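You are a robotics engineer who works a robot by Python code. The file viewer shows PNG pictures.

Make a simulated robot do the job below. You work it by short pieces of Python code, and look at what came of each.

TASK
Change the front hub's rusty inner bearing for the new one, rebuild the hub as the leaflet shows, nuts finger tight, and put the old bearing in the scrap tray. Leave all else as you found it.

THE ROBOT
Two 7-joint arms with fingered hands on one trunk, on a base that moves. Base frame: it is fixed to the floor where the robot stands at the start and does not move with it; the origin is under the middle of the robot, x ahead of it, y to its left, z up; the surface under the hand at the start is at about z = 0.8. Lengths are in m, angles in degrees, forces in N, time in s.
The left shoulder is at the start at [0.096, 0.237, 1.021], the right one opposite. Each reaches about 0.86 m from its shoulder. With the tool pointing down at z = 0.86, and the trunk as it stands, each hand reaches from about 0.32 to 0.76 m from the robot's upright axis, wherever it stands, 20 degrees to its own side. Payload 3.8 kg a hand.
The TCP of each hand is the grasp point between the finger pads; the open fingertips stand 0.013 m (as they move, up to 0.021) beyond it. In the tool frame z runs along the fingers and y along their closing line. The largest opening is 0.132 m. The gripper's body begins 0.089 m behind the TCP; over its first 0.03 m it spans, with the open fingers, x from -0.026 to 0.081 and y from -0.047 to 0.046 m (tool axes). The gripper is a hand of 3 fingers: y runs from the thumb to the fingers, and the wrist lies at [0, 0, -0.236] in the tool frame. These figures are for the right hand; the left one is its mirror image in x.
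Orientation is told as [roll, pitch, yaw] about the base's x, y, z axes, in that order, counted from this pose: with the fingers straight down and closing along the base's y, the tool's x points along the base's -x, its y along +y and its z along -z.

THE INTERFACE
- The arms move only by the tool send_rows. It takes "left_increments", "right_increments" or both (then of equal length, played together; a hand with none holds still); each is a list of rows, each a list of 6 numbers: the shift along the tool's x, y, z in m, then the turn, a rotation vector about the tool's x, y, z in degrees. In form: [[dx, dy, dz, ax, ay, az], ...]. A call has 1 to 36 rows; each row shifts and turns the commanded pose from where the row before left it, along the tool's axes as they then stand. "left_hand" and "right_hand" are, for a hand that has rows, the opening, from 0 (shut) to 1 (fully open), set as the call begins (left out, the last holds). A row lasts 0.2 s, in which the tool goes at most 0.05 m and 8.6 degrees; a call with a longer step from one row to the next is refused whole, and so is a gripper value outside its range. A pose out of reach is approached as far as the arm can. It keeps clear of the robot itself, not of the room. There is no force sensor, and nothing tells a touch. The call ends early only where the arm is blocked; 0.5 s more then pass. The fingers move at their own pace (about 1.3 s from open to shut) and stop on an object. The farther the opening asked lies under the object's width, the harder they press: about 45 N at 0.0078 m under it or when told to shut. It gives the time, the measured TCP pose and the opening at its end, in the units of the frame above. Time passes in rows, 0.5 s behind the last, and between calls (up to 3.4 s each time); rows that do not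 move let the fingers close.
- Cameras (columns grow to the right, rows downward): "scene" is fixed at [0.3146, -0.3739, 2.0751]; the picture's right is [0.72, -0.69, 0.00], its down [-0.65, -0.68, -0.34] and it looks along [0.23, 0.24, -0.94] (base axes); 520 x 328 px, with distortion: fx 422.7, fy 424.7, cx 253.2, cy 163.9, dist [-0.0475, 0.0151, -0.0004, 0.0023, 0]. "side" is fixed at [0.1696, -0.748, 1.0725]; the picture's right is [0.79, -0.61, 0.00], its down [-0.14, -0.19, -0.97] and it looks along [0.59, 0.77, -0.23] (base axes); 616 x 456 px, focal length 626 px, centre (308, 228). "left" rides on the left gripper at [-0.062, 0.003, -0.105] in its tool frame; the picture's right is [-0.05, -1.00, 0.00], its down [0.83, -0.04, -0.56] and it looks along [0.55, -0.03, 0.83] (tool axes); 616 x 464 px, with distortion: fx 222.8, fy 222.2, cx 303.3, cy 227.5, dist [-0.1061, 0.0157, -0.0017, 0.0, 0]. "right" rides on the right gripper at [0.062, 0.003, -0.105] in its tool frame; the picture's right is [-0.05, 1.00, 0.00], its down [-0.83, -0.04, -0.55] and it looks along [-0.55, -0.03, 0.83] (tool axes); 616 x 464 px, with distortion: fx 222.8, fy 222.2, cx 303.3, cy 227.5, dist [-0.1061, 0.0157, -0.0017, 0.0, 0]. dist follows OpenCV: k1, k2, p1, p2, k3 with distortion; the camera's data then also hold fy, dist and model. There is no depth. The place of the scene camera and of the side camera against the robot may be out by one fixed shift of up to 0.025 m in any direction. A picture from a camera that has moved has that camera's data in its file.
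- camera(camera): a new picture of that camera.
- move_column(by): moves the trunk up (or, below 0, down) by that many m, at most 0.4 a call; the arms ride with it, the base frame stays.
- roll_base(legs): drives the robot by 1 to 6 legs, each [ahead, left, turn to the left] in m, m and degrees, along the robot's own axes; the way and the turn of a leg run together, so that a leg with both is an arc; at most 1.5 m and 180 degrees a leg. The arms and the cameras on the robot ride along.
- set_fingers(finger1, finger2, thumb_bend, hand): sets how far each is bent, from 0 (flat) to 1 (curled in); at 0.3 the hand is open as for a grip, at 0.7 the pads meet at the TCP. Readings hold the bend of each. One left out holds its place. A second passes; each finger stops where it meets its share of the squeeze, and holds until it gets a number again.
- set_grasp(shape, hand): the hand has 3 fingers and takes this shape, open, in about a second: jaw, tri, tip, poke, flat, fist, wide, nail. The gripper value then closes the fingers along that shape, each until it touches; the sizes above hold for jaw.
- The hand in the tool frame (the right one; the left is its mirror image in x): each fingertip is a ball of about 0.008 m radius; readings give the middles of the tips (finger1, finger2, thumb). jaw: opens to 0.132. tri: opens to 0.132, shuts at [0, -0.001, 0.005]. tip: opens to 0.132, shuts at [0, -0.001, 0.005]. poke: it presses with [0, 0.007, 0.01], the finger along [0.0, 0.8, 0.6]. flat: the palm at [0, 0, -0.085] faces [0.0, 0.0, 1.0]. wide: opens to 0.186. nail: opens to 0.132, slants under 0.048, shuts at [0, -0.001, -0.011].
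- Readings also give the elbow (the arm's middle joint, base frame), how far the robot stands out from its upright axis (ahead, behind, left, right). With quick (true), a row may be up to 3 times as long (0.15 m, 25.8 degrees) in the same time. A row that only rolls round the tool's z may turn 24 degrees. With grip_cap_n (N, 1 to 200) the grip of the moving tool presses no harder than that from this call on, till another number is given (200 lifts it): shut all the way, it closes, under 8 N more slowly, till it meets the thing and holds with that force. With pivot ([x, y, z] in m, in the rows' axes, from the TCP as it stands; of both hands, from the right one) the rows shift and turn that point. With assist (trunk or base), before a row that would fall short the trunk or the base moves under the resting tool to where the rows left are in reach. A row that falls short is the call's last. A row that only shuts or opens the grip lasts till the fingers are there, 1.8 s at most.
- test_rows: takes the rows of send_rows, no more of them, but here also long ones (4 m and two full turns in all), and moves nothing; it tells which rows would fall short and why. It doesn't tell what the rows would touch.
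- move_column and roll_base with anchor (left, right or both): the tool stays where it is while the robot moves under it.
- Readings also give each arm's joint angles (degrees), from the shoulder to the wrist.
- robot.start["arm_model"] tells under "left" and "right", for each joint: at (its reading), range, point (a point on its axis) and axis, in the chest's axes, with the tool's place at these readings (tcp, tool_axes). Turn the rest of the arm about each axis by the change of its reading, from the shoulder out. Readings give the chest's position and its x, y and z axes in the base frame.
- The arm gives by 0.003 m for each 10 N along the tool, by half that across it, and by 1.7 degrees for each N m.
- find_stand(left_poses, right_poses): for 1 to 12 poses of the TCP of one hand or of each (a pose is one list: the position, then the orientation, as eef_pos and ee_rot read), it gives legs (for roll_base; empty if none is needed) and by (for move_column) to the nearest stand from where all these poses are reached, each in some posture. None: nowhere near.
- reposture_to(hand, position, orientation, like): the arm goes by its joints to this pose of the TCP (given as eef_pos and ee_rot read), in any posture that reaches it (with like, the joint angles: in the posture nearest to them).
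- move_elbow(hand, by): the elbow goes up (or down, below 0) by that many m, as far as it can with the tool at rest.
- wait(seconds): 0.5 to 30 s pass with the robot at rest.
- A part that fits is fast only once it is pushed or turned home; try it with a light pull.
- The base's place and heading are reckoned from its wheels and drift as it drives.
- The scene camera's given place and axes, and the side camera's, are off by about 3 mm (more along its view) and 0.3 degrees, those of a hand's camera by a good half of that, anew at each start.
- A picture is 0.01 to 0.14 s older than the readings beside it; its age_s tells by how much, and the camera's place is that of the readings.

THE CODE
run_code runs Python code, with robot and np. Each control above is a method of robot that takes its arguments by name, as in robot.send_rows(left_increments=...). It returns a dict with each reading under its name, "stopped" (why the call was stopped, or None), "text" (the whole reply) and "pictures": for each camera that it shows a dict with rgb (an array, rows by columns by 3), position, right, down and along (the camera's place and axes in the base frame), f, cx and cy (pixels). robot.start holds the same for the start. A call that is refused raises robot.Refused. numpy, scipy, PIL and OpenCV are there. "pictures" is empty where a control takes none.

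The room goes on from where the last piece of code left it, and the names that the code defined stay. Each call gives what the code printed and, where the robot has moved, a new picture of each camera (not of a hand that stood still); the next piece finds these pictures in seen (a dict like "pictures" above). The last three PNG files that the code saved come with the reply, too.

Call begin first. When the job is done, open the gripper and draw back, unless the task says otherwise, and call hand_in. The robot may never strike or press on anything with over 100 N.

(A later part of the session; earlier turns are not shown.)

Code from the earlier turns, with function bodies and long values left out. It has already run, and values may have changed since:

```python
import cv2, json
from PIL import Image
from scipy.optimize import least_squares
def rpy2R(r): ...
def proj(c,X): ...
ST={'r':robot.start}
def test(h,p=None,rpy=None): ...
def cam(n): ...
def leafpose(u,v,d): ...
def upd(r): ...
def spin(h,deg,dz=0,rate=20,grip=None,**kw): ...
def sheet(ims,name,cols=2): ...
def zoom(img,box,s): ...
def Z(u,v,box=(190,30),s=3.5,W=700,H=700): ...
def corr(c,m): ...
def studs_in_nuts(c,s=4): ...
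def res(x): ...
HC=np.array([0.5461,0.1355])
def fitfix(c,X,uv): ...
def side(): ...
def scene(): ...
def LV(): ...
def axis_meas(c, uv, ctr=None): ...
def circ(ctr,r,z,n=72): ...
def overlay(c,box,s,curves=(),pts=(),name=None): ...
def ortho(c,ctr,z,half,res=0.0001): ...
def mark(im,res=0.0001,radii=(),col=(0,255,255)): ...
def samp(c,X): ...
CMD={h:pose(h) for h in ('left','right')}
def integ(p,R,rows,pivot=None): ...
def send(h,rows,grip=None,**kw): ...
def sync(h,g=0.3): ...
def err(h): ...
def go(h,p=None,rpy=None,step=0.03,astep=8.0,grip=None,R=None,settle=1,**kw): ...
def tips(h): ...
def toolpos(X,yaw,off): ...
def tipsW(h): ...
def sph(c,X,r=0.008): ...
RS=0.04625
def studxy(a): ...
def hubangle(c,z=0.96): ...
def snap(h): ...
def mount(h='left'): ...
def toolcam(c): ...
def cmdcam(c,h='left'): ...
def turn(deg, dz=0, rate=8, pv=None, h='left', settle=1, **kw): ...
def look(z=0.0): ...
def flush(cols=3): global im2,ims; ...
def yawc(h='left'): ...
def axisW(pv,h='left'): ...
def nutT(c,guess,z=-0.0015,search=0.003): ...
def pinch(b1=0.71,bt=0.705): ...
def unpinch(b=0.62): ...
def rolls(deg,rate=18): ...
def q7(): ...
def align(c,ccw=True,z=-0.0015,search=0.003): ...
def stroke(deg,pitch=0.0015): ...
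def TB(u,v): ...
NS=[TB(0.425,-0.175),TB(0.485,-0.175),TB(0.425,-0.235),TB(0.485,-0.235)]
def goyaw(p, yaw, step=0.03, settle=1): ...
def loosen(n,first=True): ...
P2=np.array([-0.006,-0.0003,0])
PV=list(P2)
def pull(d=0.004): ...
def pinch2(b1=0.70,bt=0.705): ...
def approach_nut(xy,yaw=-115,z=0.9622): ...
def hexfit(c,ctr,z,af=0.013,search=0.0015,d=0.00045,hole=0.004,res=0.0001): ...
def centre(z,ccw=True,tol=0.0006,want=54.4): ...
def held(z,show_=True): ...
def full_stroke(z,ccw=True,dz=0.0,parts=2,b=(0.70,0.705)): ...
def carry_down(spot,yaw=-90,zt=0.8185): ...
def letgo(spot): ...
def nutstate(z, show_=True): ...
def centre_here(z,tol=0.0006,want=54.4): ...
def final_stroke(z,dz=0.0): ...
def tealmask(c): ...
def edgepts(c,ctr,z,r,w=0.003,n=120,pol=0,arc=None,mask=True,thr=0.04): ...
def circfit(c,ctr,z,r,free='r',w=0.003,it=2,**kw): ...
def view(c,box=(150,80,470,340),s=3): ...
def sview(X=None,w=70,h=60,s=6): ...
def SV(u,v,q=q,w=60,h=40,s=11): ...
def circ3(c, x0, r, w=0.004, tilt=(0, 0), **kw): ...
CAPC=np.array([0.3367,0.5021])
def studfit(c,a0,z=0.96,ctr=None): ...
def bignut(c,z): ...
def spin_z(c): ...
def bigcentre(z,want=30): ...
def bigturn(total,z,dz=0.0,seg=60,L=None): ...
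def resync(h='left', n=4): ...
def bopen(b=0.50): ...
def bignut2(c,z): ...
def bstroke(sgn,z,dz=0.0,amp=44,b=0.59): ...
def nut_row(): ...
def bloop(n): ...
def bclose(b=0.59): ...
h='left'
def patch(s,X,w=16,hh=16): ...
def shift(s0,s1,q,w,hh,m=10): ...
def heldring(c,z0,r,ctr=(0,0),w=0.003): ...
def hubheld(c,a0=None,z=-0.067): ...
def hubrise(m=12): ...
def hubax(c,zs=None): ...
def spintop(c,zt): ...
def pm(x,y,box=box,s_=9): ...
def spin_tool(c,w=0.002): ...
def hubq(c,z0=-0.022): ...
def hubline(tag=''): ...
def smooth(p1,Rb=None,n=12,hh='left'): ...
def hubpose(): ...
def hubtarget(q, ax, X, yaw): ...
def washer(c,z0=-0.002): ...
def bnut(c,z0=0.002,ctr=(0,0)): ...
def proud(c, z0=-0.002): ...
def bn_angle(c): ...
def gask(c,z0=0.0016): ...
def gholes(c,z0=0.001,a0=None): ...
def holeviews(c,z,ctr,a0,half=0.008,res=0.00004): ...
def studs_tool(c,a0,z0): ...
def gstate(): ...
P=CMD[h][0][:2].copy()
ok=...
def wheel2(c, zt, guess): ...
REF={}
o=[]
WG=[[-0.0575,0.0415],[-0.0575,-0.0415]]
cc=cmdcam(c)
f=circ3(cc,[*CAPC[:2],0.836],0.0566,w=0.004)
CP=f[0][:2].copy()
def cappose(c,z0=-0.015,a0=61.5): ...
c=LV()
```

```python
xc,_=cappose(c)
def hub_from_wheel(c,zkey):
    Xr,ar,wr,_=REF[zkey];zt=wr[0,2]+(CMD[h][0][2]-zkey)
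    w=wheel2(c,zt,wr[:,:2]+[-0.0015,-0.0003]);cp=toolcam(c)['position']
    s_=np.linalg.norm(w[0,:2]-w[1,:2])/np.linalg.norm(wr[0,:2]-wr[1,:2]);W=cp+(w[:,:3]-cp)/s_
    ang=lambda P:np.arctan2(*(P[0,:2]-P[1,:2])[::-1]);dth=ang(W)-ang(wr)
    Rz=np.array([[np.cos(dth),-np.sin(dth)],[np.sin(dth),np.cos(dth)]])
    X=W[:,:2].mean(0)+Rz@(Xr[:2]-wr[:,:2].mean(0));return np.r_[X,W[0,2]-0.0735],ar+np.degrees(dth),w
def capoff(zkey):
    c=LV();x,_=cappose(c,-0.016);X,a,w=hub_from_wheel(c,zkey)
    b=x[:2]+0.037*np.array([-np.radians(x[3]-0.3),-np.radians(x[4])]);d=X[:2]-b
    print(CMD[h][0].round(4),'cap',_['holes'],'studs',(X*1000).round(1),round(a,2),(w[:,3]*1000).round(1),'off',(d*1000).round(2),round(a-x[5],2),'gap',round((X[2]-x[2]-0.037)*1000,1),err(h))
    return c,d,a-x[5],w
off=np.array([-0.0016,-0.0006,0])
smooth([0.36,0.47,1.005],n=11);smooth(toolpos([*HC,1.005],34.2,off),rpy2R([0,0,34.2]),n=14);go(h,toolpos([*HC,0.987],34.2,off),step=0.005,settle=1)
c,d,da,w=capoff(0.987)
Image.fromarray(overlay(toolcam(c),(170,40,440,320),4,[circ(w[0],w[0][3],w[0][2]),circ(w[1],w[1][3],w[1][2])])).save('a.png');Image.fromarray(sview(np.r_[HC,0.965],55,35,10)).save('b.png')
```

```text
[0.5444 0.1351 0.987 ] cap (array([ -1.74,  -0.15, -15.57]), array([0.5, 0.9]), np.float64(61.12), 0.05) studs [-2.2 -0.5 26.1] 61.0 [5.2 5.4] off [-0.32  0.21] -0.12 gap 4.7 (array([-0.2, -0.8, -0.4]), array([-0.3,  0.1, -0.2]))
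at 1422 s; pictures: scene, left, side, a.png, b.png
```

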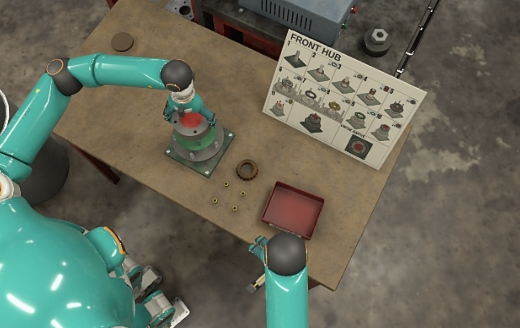

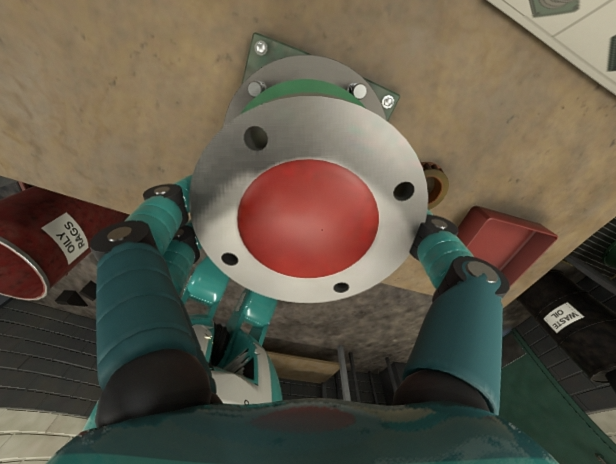

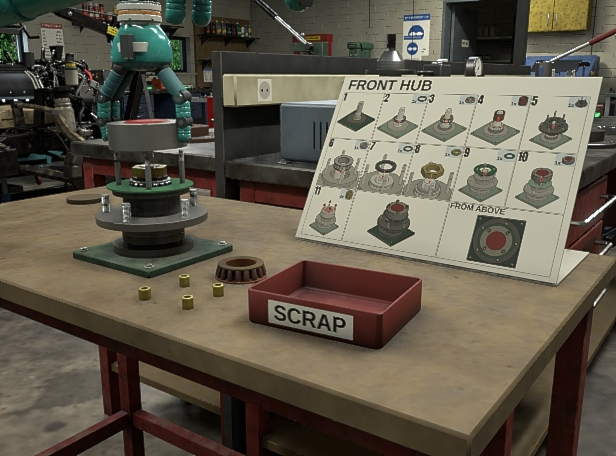

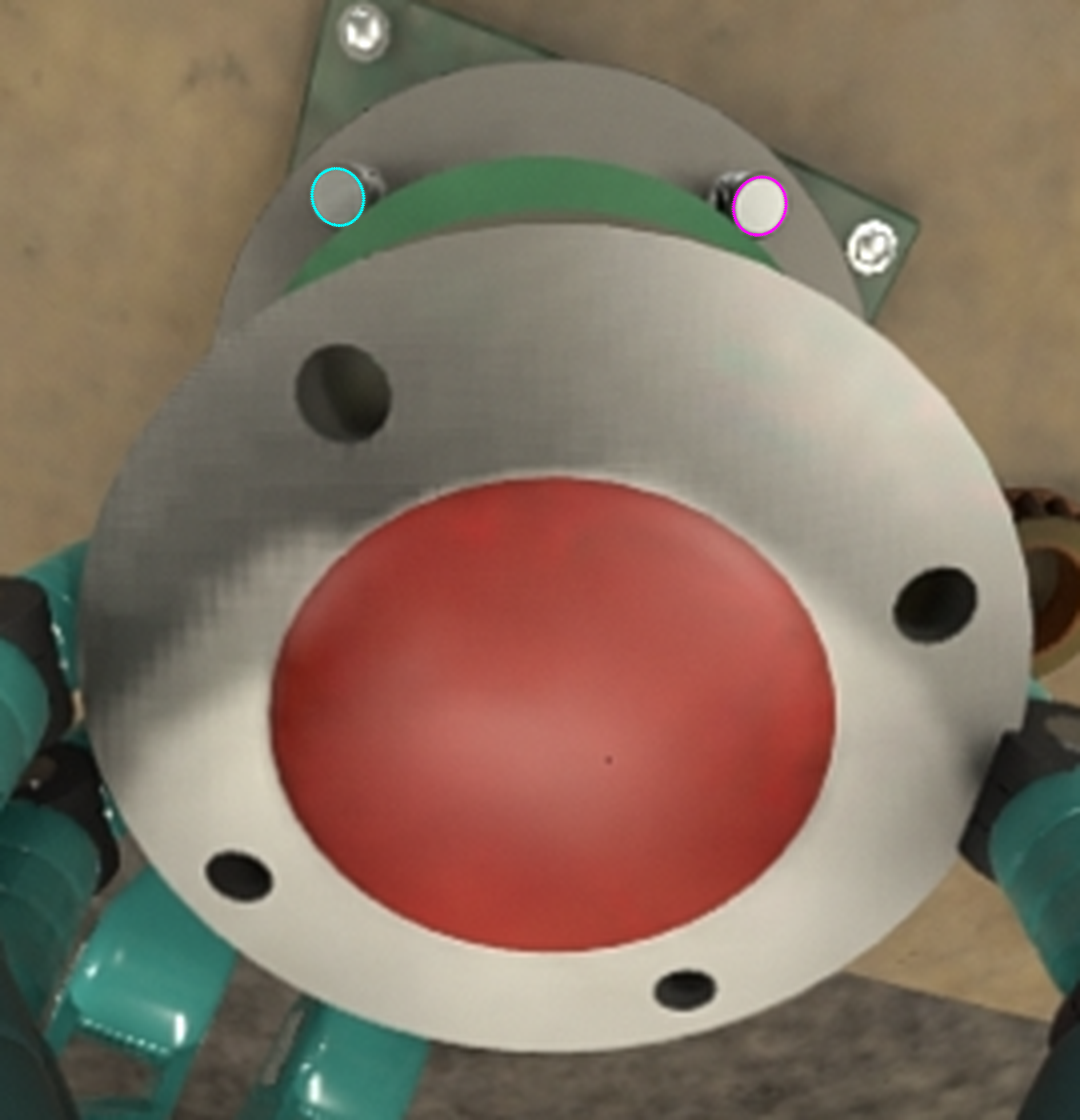

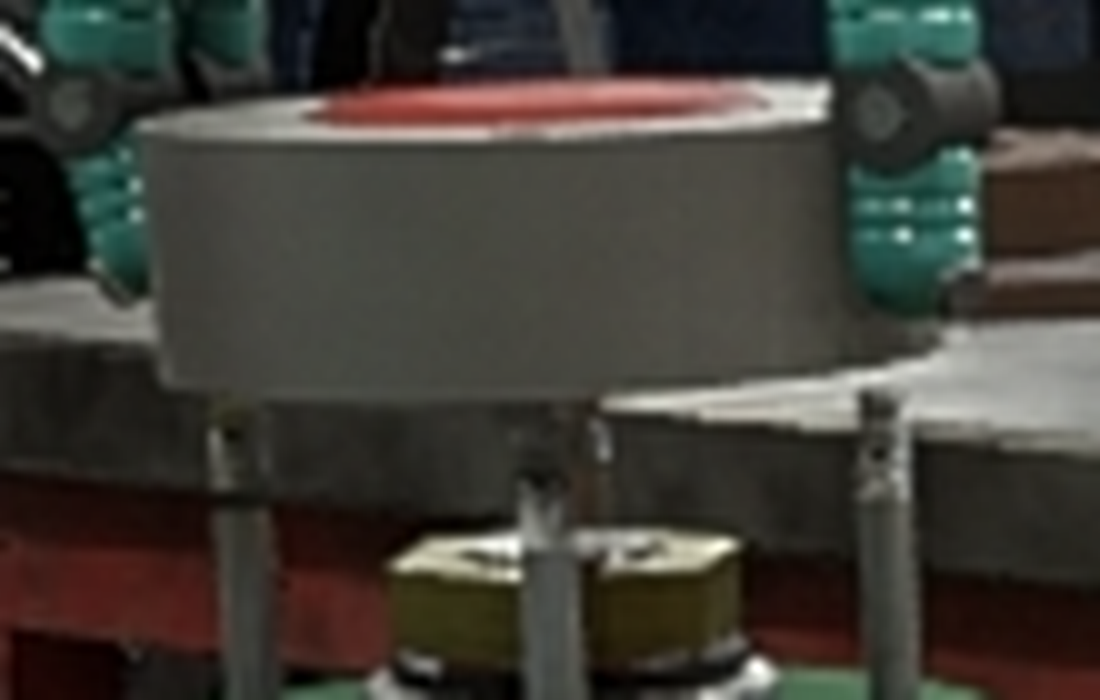

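```python
P=CMD[h][0][:2].copy();o=[]
for z,zk in ((0.979,0.987),(0.970,0.970)):
    go(h,[*P,z],step=0.002,settle=1);c,d,da,w=capoff(zk);o.append(sview(np.r_[HC,0.96],55,35,7))
    if err(h)[0][2]>2.5: break
sheet(o,'b.png',2);Image.fromarray(view(c,(170,40,440,320),3)).save('a.png')
```

```text
[0.5444 0.1351 0.979 ] cap (array([ -1.75,  -0.18, -15.55]), array([0.4, 0.9]), np.float64(61.12), 0.04) studs [-1.6 -2.2 18.1] 61.17 [5.2 5.3] off [ 0.18 -1.42] 0.05 gap -3.3 (array([-1.2,  0.1, -0.7]), array([-0.3,  0.1, -0.2]))
[0.5444 0.1351 0.97  ] cap (array([ -1.77,  -0.16, -15.56]), array([0.4, 0.9]), np.float64(61.11), 0.07) studs [-1.8 -1.3  9.9] 61.11 [5.2 5.3] off [ 0.07 -0.6 ] -0.0 gap -11.6 (array([-0.1, -0.1, -0.1]), array([-0.3,  0.1, -0.2]))
at 1425 s; pictures: scene, left, side, b.png, a.png
```

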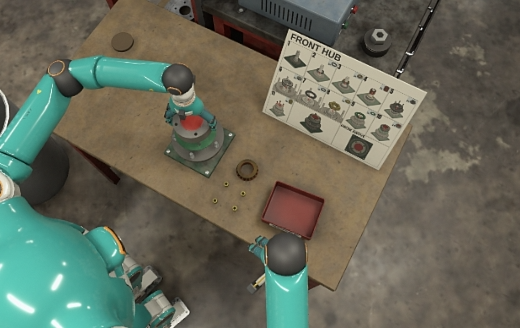

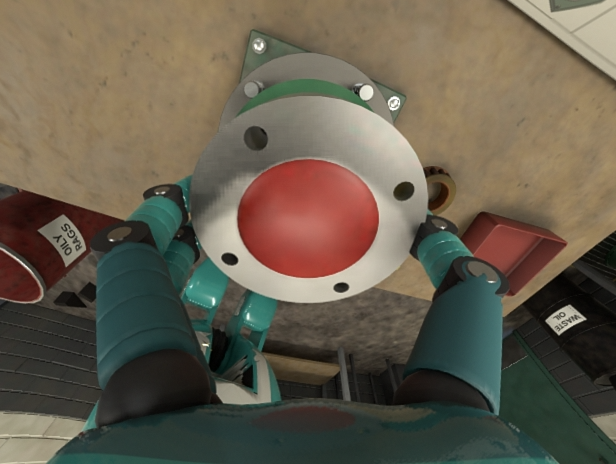

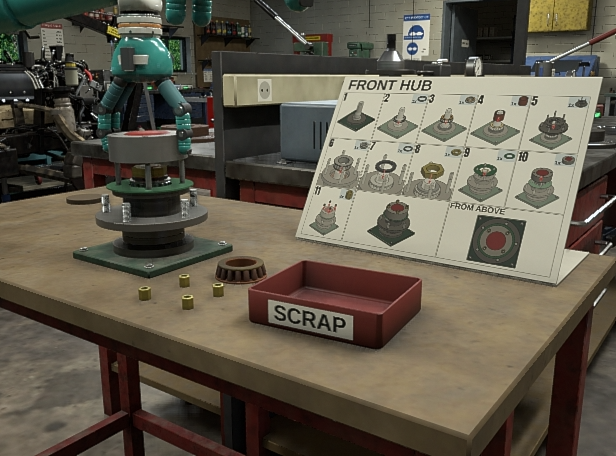

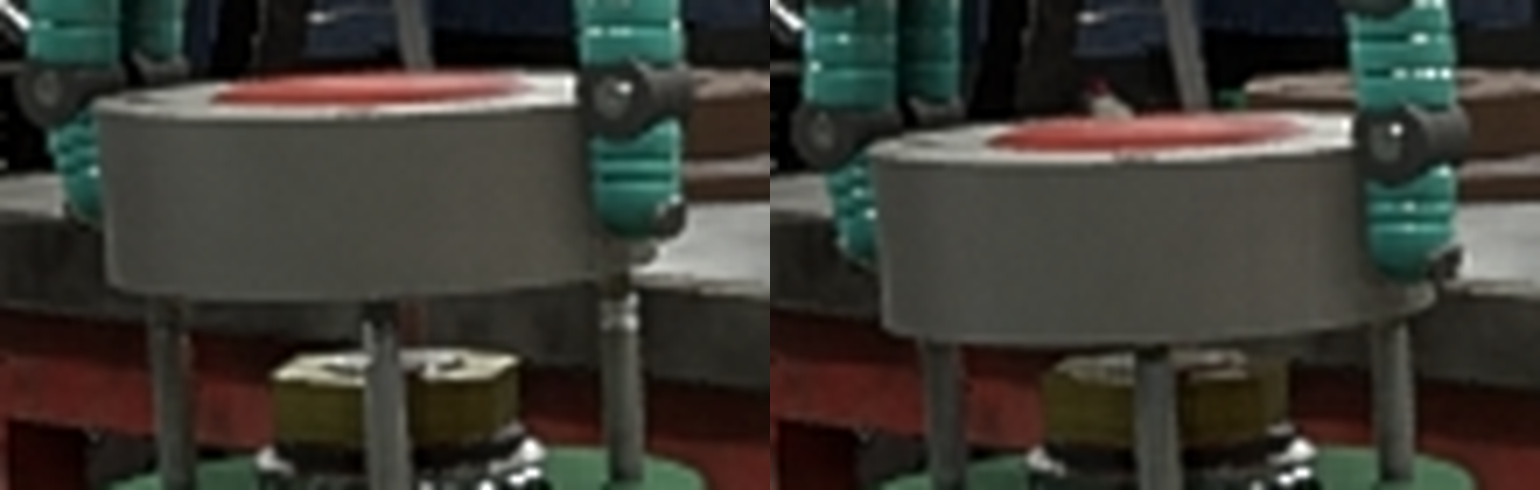

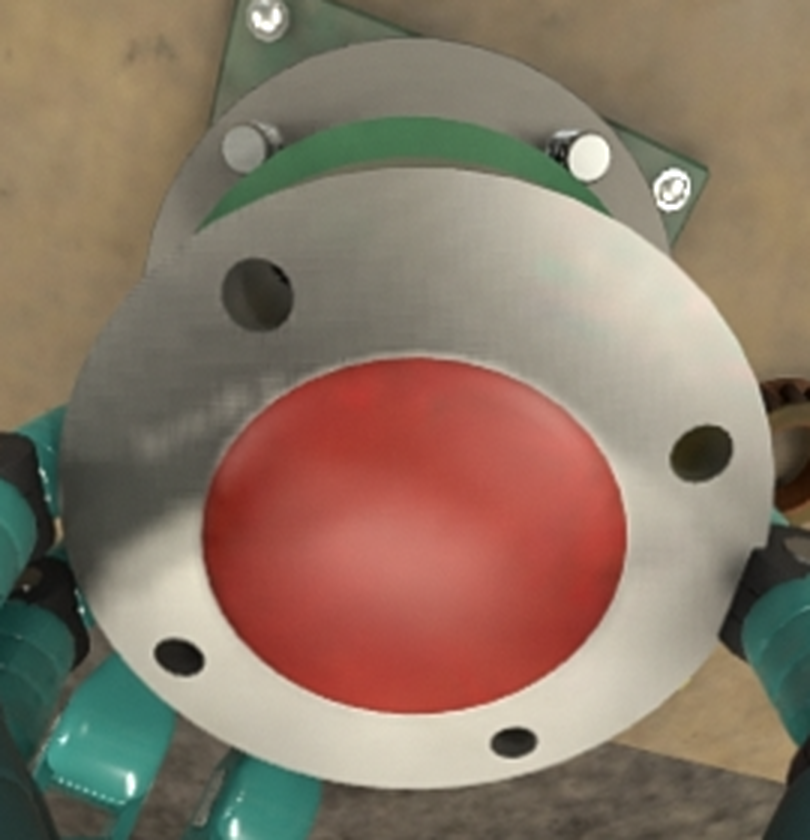

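```python
for k in range(4):
    dd=np.clip(d*0.8,-0.0008,0.0008)
    send(h,[[dd[0],dd[1],0.0015,0,0,0],[0,0,0.001,0,0,0],[0]*6]);c,d,da,w=capoff(0.970)
    if err(h)[0][2]>3: break
Image.fromarray(sview(np.r_[HC,0.95],55,35,10)).save('b.png')
```

```text
[0.5447 0.1347 0.9675] cap (array([ -1.75,  -0.15, -15.53]), array([0.5, 1. ]), np.float64(61.11), 0.07) studs [-2.4 -0.5  7.6] 61.12 [5.2 5.3] off [-0.54  0.31] 0.01 gap -13.9 (array([-0.3, -1.8, -0.8]), array([-0.3,  0.1, -0.2]))
[0.5449 0.1351 0.965 ] cap (array([ -1.72,  -0.34, -15.51]), array([0.8, 1.1]), np.float64(61.07), 0.08) studs [-1.6 -1.4  4.4] 61.08 [5.2 5.4] off [ 0.39 -0.41] 0.01 gap -17.1 (array([-1.5, -0.7, -0.1]), array([-0.3,  0.1, -0.2]))
[0.5448 0.1347 0.9625] cap (array([ -1.71,  -0.33, -15.5 ]), array([0.8, 1.1]), np.float64(61.06), 0.08) studs [-1.9 -0.4  1.9] 61.1 [5.2 5.4] off [0.12 0.61] 0.04 gap -19.6 (array([-0. , -2.2,  0. ]), array([-0.3,  0.1, -0.2]))
[0.5444 0.135  0.96  ] cap (array([ -1.71,  -0.35, -15.5 ]), array([0.8, 1.1]), np.float64(61.06), 0.08) studs [-1.8 -0.8 -0.5] 61.09 [5.2 5.3] off [0.18 0.26] 0.03 gap -22.0 (array([-0.4, -1.6,  0. ]), array([-0.3,  0.1, -0.2]))
at 1429 s; pictures: scene, left, side, b.png
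```

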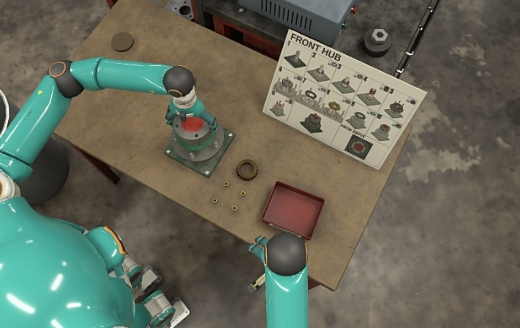

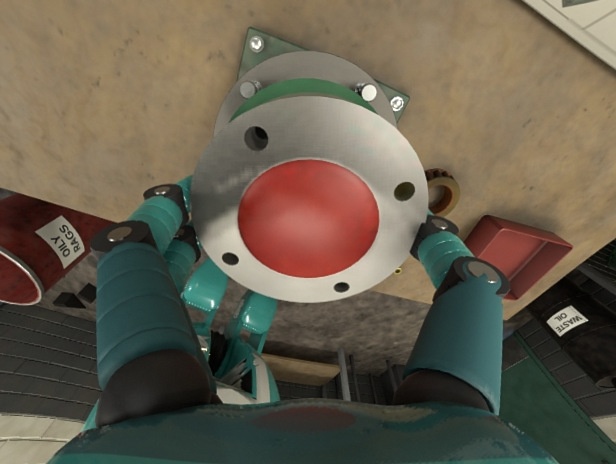

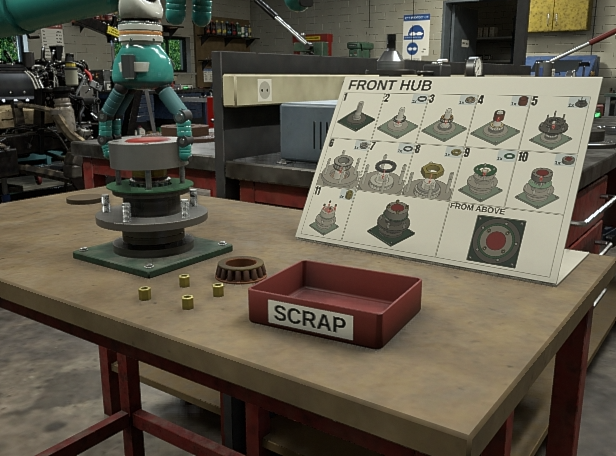

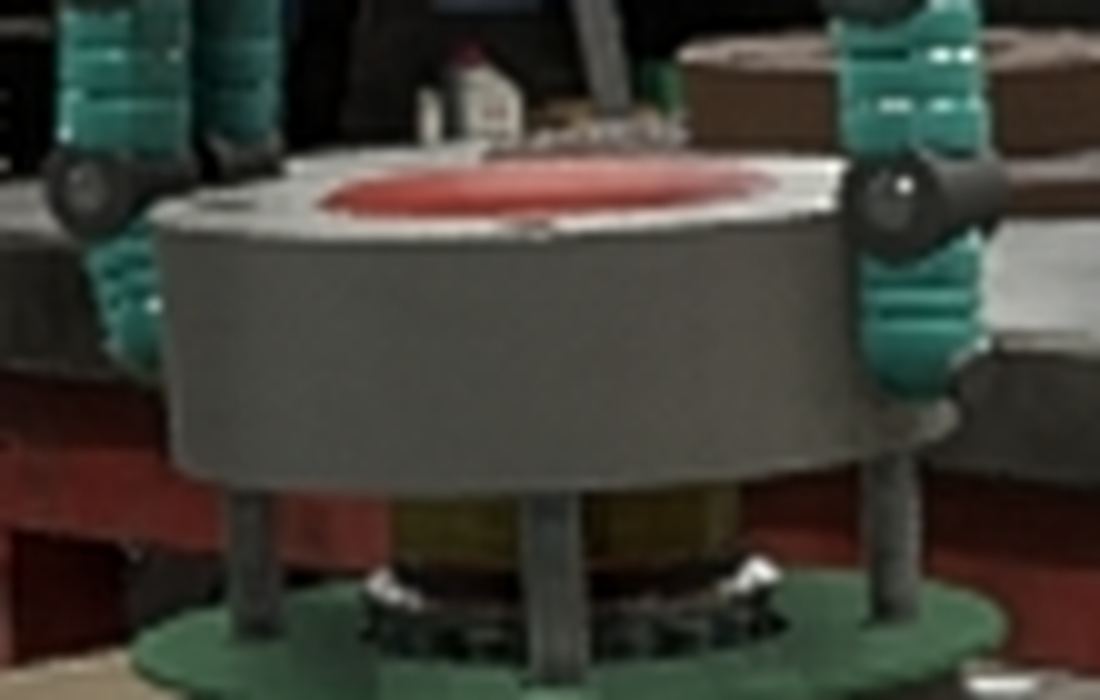

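```python
send(h,[[0,0,0.002,-0.45,0.2,0]]*2,pivot=[-0.002,-0.001,0.012]);P=CMD[h][0][:2].copy();o=[];ok=True
for z,st in ((0.947,0.003),(0.938,0.003),(0.932,0.002),(0.928,0.002)):
    go(h,[*P,z],step=st,settle=0);c=LV();e=err(h);print(z,cappose(c,-0.016)[1]['rim'],e);o.append(sview(np.r_[HC,0.93],55,35,6))
    if (e[0][2]>3 and z>0.931) or ST['fail']: ok=False;break
if ok:
    go(h,[*P,0.9302],step=0.003,settle=0);send(h,[[0]*6]*3,grip=1.0);go(h,[*P,0.96],step=0.008,settle=0);go(h,[*HC,0.99],[0,0,35],step=0.015,settle=1)
    c=LV();cc=cmdcam(c);X,a,sd=studs_tool(c,62,0.0295);x,inf=cappose(c,0.044,62);print('studs',(X*1000).round(1),a,inf,'tips over cap',(x[2]-X[2])*1000)
    Image.fromarray(view(c,(200,80,410,270),5)).save('a.png');o.append(sview(np.r_[HC,0.93],55,35,6))
sheet(o,'b.png',2)
```

```text
0.947 (array([ -1.4,  -0.6, -15. ]), array([0.5, 0.8]), 112) (array([ 1.1, -2.1, -0.5]), array([ 0. ,  0.1, -0.2]))
0.938 (array([ -1.4,  -0.6, -14.9]), array([0.5, 0.9]), 106) (array([-0.9,  0.1, -0.9]), array([ 0. ,  0.1, -0.2]))
0.932 (array([ -1.4,  -0.7, -14.9]), array([0.5, 0.9]), 109) (array([-2.7, -0.1,  0.6]), array([-0. ,  0.2, -0.2]))
0.928 (array([ -1.5,  -0.6, -15.4]), array([0.4, 0.9]), 107) (array([-2.7, -0.3,  3.2]), array([ 0. ,  0.1, -0.2]))
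studs [-2.6 -1.4 30.7] 62.025 {'rim': (array([-1.8, -1. , 44.6]), array([0. , 0.1]), 156), 'holes': (array([-1.66, -0.41, 44.32]), array([1.5, 1.5]), np.float64(60.84), 0.59)} tips over cap 13.585548738878794
at 1438 s; pictures: scene, left, side, a.png, b.png
```

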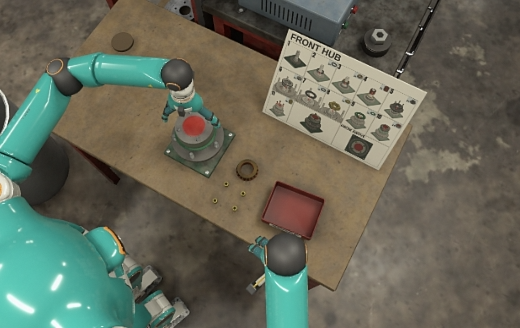

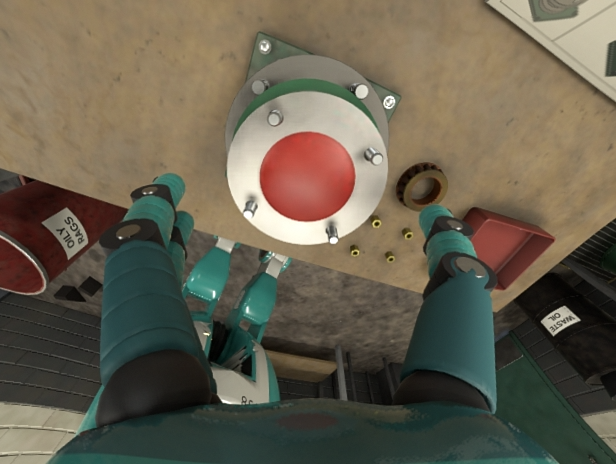

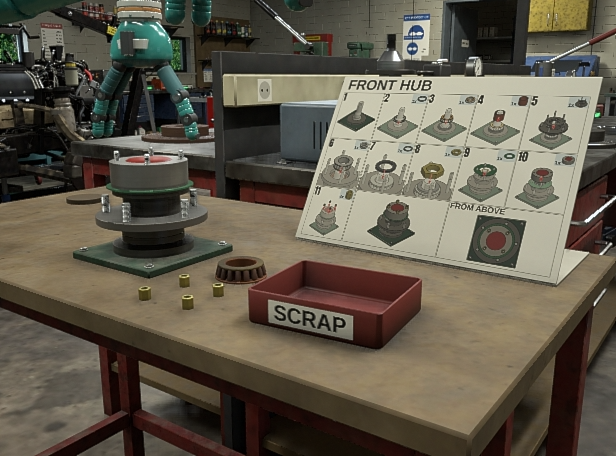

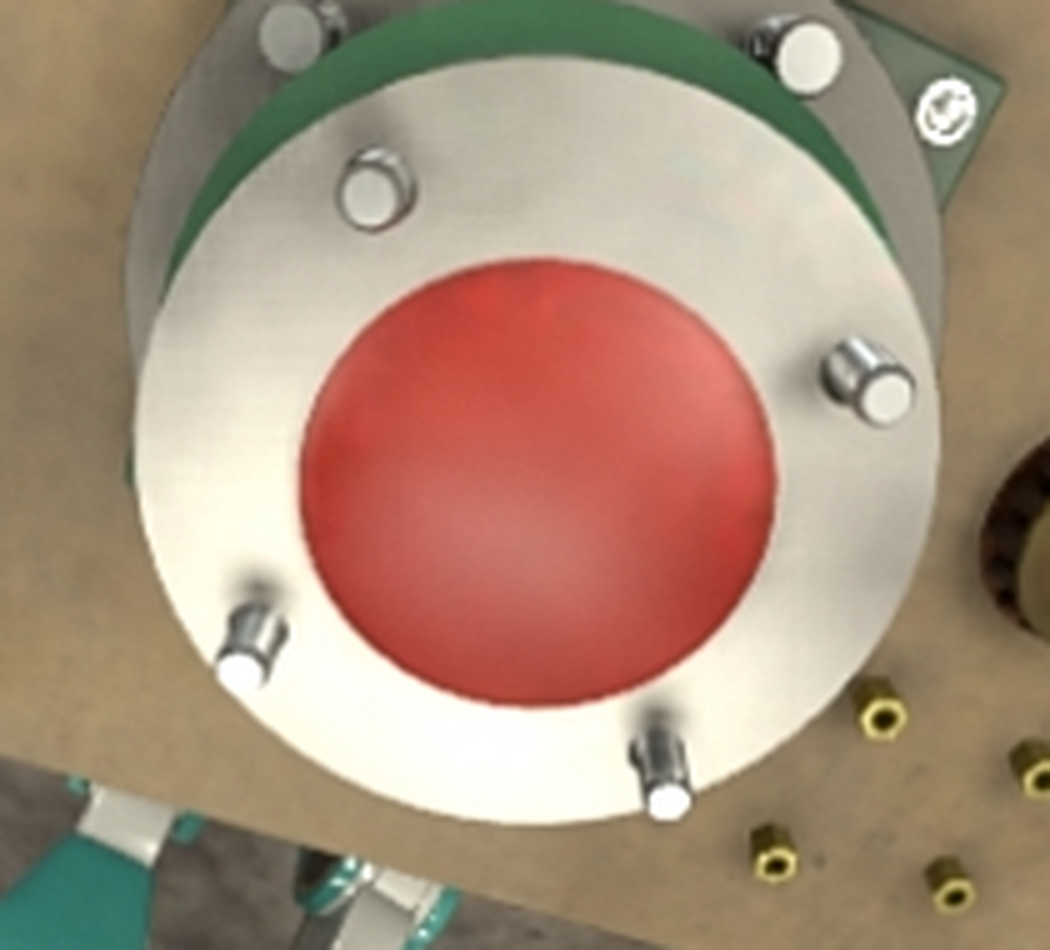

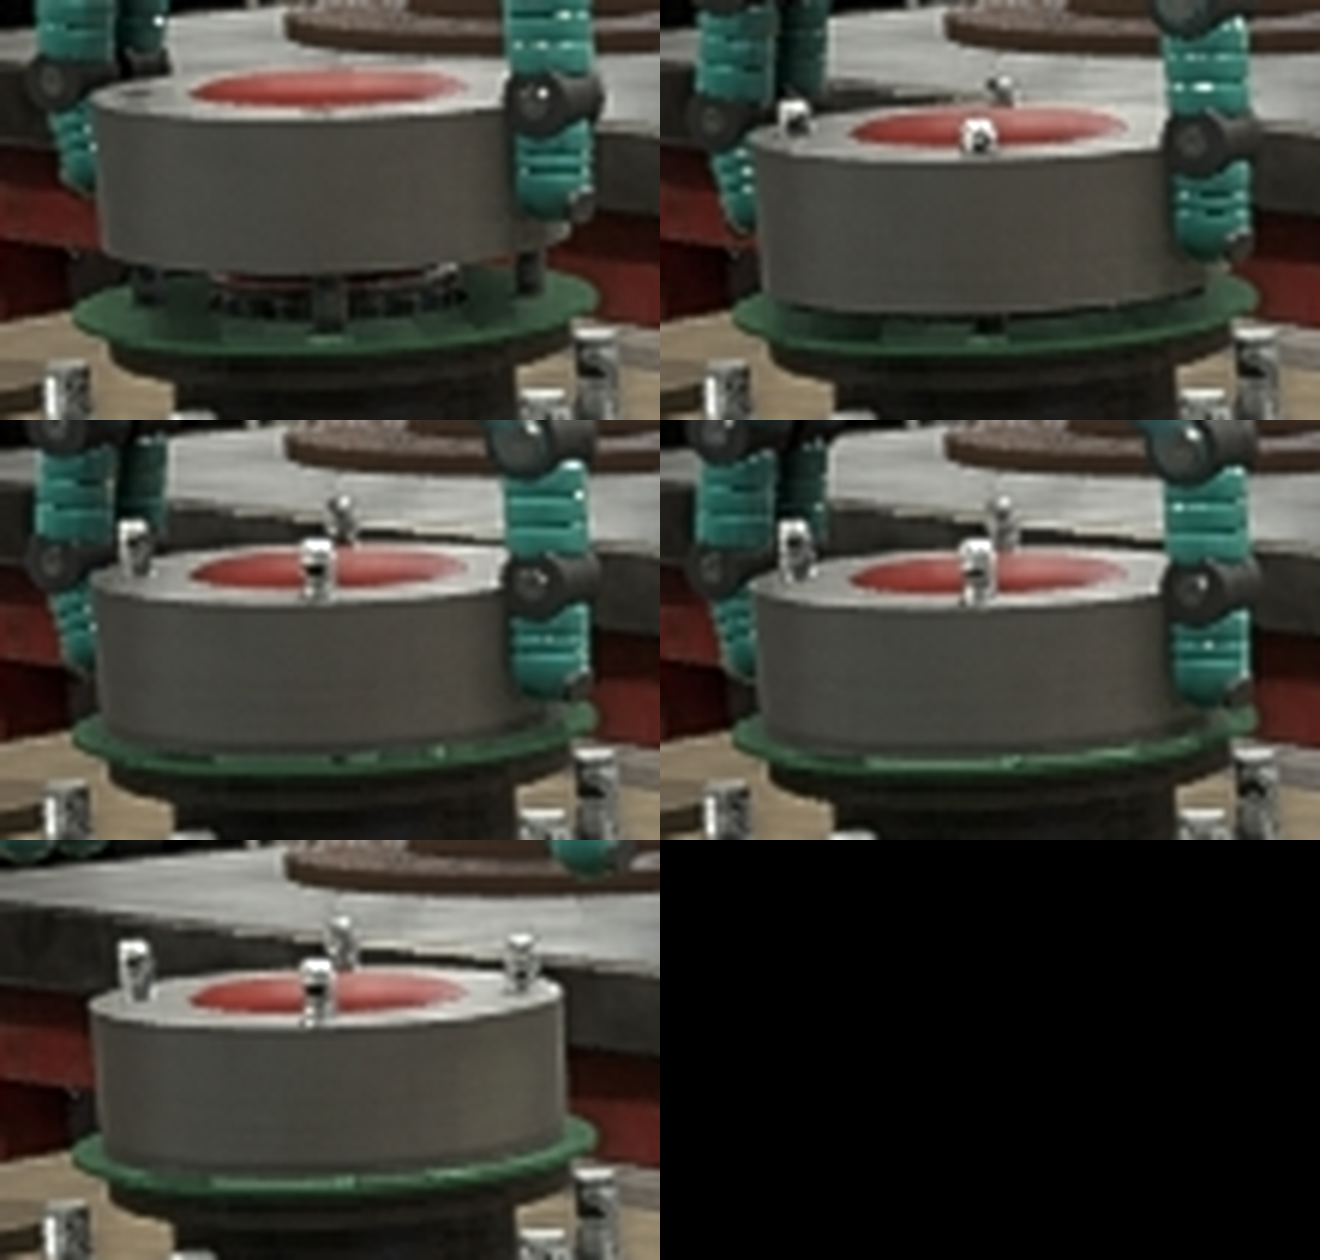

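```python
ims=[];im2=[]
def over_small(xy,yaw=17):
    p=CMD[h][0]
    if p[2]<0.995: go(h,[p[0],p[1],1.0],step=0.015,settle=0)
    send(h,[[0]*6],grip=0.2,grip_cap_n=20);unpinch()
    goyaw(toolpos([*xy,0.99],yaw,P2),yaw,step=0.04,settle=0)
    go(h,toolpos([*xy,0.86],yaw,P2),step=0.04,settle=0);resync()
    go(h,toolpos([*xy,0.833],yaw,P2),[0,0,yaw],step=0.01,settle=1)
    c=LV();q_,a,s_=nutT(c,P2,0.0195,0.009);d=(54.4-a+30)%60-30;e=q_-P2[:2];print('seen',(e*1000).round(1),a,s_,round(d))
    if s_<8.5: look(0.0195);return False
    send(h,[[e[0],e[1],0,0,0,0]]+rolls(d),pivot=PV)
    p=CMD[h][0];go(h,[p[0],p[1],0.8195],step=0.005,settle=1)
    return centre_here(0.006)
ok=over_small(NS[1]);print(ok);look(0.006);flush(2)
```

```text
resync [-1.1 -1.1  0.7] [-0.28  0.23  0.1 ] [0.9 0.3 0.7]
seen [ 0.2 -1.6] 40.2 18.3 14
  centre [-0.1  0.8] 53.7 18.6 1
True
31.2 (array([ 0.2,  0. , -0.3]), array([ 0.2, -0.3, -0.1])) [[-0.0124, 0.0213, 0.0051], [0.0122, 0.0243, 0.0048], [-0.0005, -0.0222, 0.004]] 0.03
at 1451 s; pictures: scene, left, side, a.png, b.png
```

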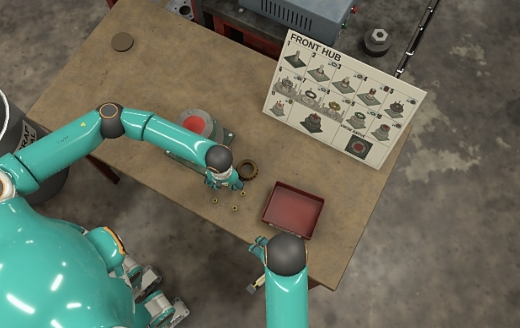

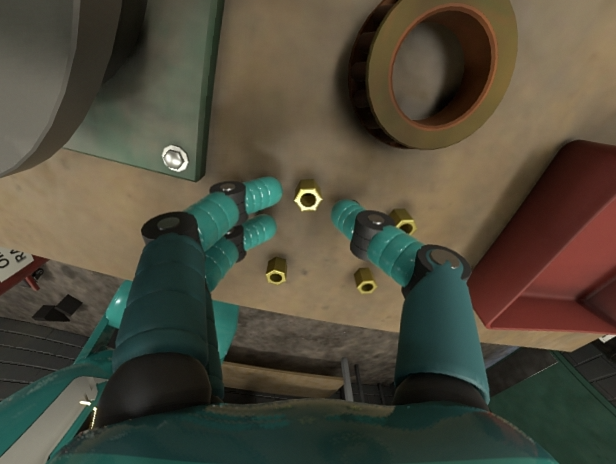

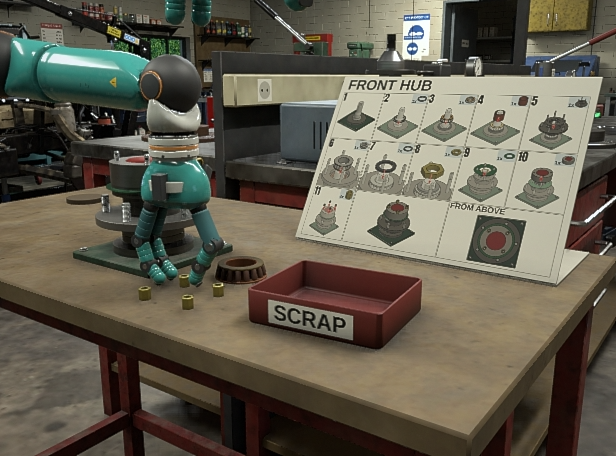

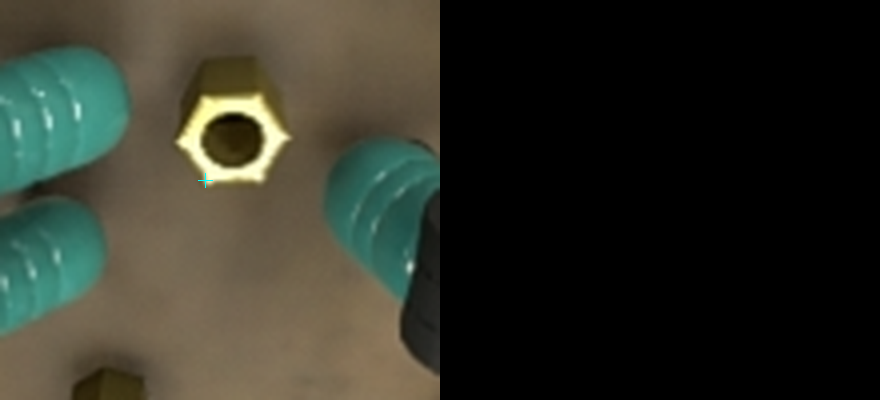

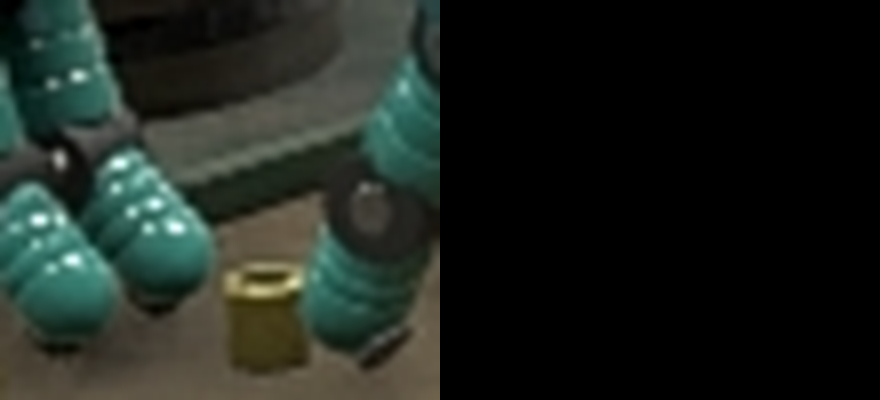

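```python
def grab_small():
    p=CMD[h][0];go(h,[p[0],p[1],0.8160],step=0.002,settle=1);c=LV();q_,a,s_=nutT(c,P2,0.0035,0.004);print('down',((q_-P2[:2])*1000).round(1),a,s_,err(h)[0])
    pinch2();ok=held(0.0035)
    if not ok: return False
    send(h,[[0,0,-0.003,0,0,0]]*4+[[0]*6],pivot=PV);return held(0.0035)
ok=grab_small();print(ok);flush(2)
```

```text
down [ 0.3 -0.4] 54.0 18.5 [-0.1  0.3 -0.2]
31.2 (array([0.1, 0.4, 2.7]), array([ 0.2, -0.3, -0.1])) [[-0.0123, 0.013, 0.0089], [0.0122, 0.0243, 0.0048], [-0.0005, -0.0084, 0.0044]] 0.0095
  held [-0.3  2.7] 2.3 16.6 spacing 0.0214 True
31.2 (array([2.3, 1.1, 0.2]), array([ 0.2, -0.3, -0.1])) [[-0.0123, 0.013, 0.0089], [0.0122, 0.0243, 0.0048], [-0.0005, -0.0084, 0.0044]] 0.0096
  held [-0.6  3.2] 3.1 15.0 spacing 0.0214 False
False
at 1455 s; pictures: scene, left, side, a.png, b.png
```

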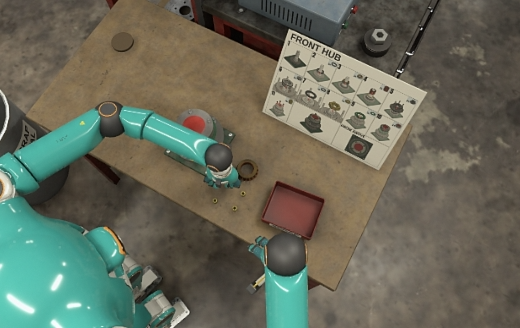

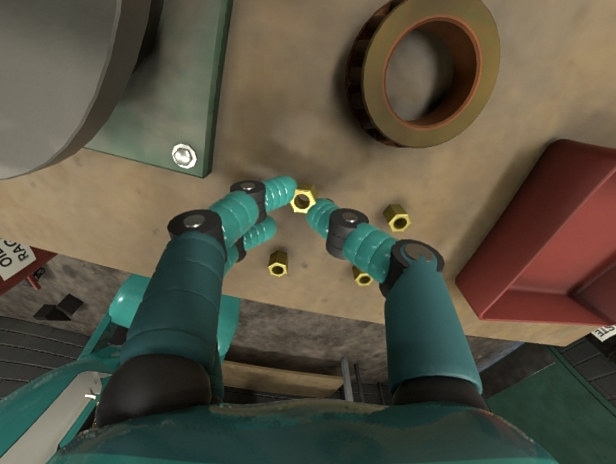

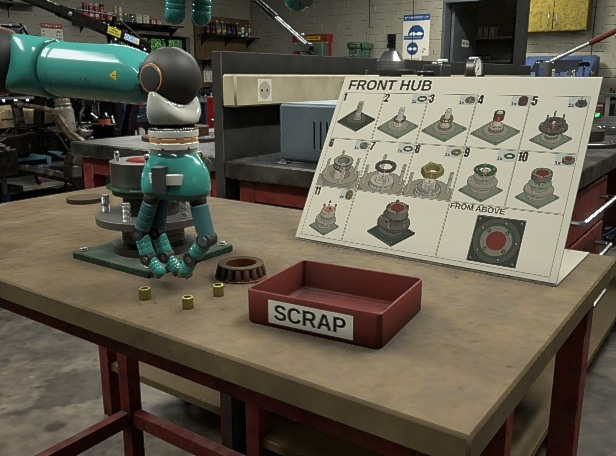

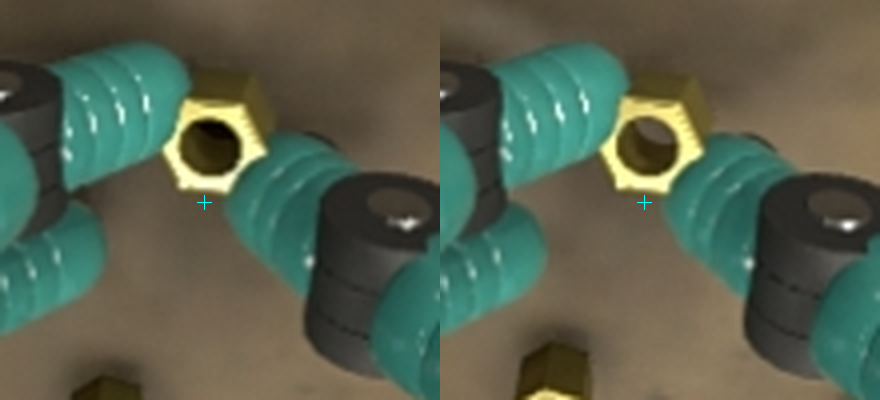

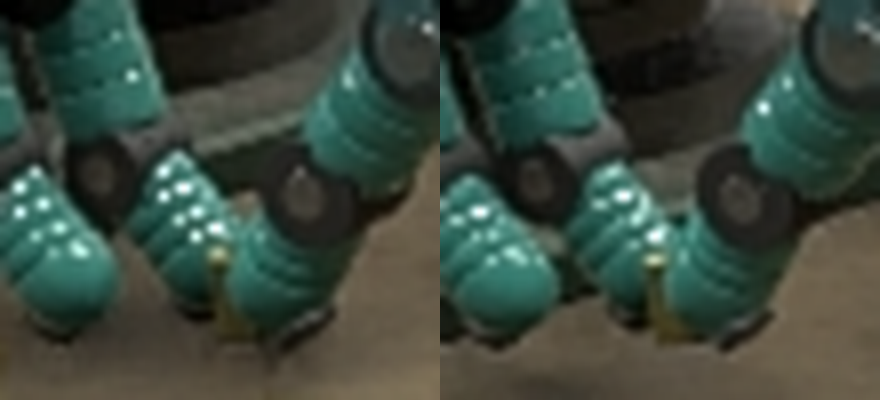

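```python
p=CMD[h][0];go(h,[p[0],p[1],0.8185],step=0.003,settle=1);look(0.0035)
unpinch(0.66);unpinch(0.62);look(0.0035)
ok=centre_here(0.005);print(ok,CMD[h][0])
if ok:
    pinch2();ok=held(0.005)
    send(h,[[0,0,-0.003,0,0,0]]*4+[[0]*6],pivot=PV);held(0.005)
flush(2)
```

```text
31.2 (array([ 0.2, -0.1,  0.3]), array([ 0.1, -0.2, -0.1])) [[-0.0123, 0.013, 0.0089], [0.0122, 0.0243, 0.0048], [-0.0005, -0.0084, 0.0044]] 0.0096
31.2 (array([0.2, 0. , 0.5]), array([ 0.2, -0.3, -0.1])) [[-0.0122, 0.0213, 0.0055], [0.0122, 0.0243, 0.0048], [0.0003, -0.0225, 0.0035]] 0.0293
  centre [0.3 0.7] 51.0 18.8 3
True [ 0.5093 -0.0274  0.8185]
34.6 (array([-0.2, -0.1,  0.8]), array([ 0.3, -0.2, -0.2])) [[-0.0118, 0.0133, 0.0076], [0.0122, 0.0243, 0.0048], [-0.0004, -0.0068, 0.0036]] 0.0096
  held [0.2 3.9] 1.9 14.8 spacing 0.0201 False
34.6 (array([ 0.4, -0.1,  0.6]), array([ 0.3, -0.2, -0.2])) [[-0.0118, 0.0133, 0.0076], [0.0122, 0.0243, 0.0048], [-0.0004, -0.0068, 0.0036]] 0.0097
  held [0.2 4.4] 2.3 12.2 spacing 0.0201 False
at 1462 s; pictures: scene, left, side, a.png, b.png
```

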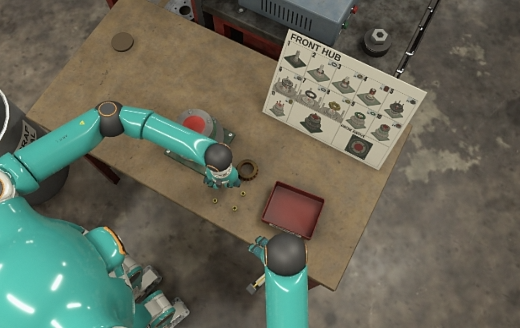

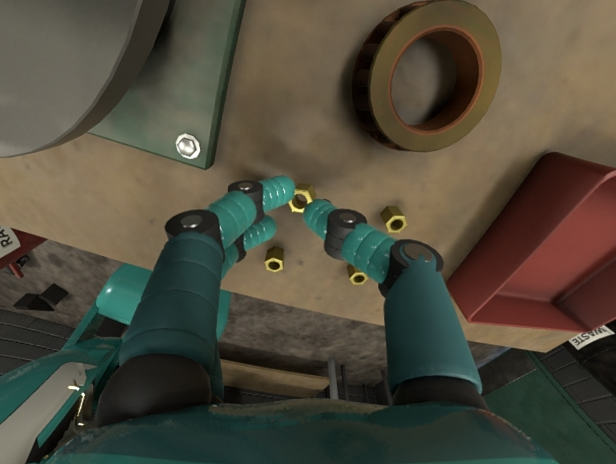

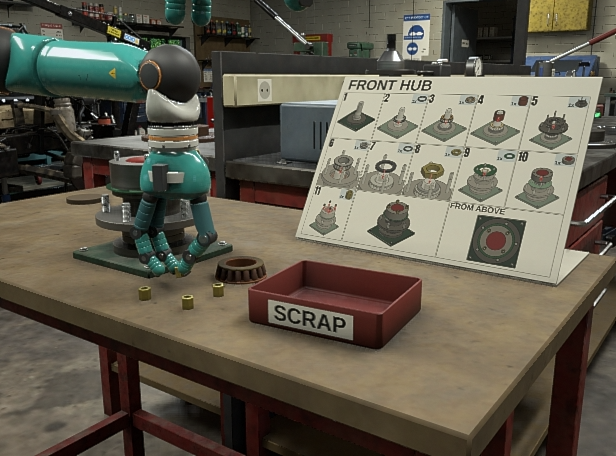

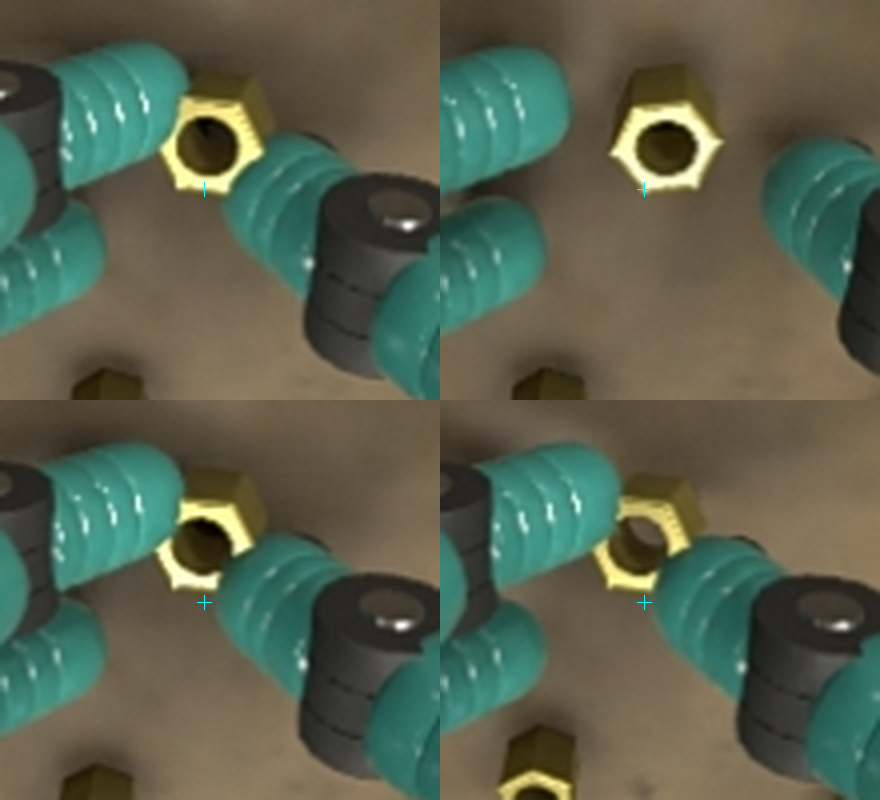

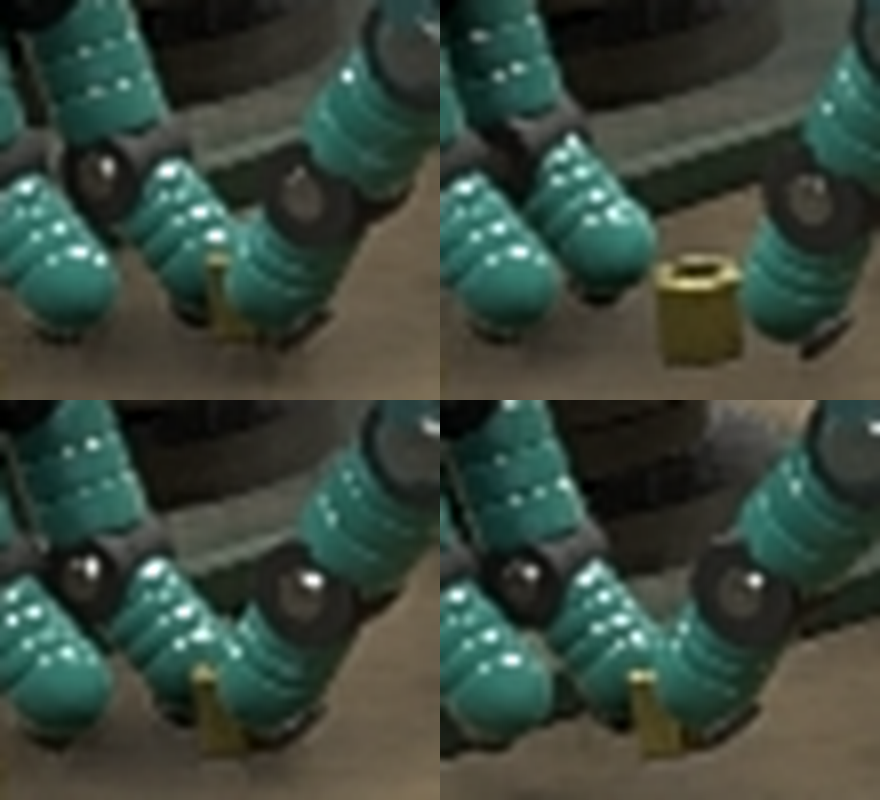

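```python
print(ST['r']['text'])
c=look(0.0035);flush()
from PIL import Image
Image.fromarray(c['rgb']).resize((1232,928),Image.LANCZOS).save('c.png')
```

```text
time_s: 1461.5
left_eef_pos: [0.5097, -0.0275, 0.8311]
left_ee_rot: [0.1, -0.3, 34.4]
left_grip_width: 0.0097
left_shape: fingers
left_bend: [0.65, 0.6, 0.71]
left_fingertips: [[-0.0118, 0.0133, 0.0076], [0.0122, 0.0243, 0.0048], [-0.0004, -0.0068, 0.0036]]
left_joint angles: [92.3, 23.6, -70.9, 73.9, -102.3, 87.3, 12.9]
left_elbow: [0.3731, 0.2387, 1.0887]
right_eef_pos: [0.4193, -0.3296, 1.1193]
right_ee_rot: [0.1, -0.1, 0.0]
right_grip_width: 0.1315
right_shape: jaw
right_bend: [0.3, 0.3, 0.3]
right_fingertips: [[0.0124, 0.0742, 0.0055], [-0.0122, 0.0745, 0.0052], [0.0001, -0.0751, 0.0037]]
right_joint angles: [89.5, 84.7, -37.8, 105.2, 107.7, -115.6, -41.8]
right_elbow: [0.2239, -0.5075, 1.2147]
left joints allow a turn about the tool's z of: [180.0, -160.0]
trunk travel left (down, up): [-0.444, 0.037]
robot x, y, heading: [-0.001, -0.001, 0.1]
stands out: [0.585, 0.28, 0.317, 0.58]
chest position: [0.0132, -0.0007, 1.1487]
chest axes: [[0.9589, 0.0, -0.2837], [0.0, 1.0, 0.0], [0.2837, 0.0, 0.9589]]
34.6 (array([ 0.4, -0.1,  0.6]), array([ 0.3, -0.2, -0.2])) [[-0.0118, 0.0133, 0.0076], [0.0122, 0.0243, 0.0048], [-0.0004, -0.0068, 0.0036]] 0.0097
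at 1462 s; pictures: a.png, b.png, c.png
```

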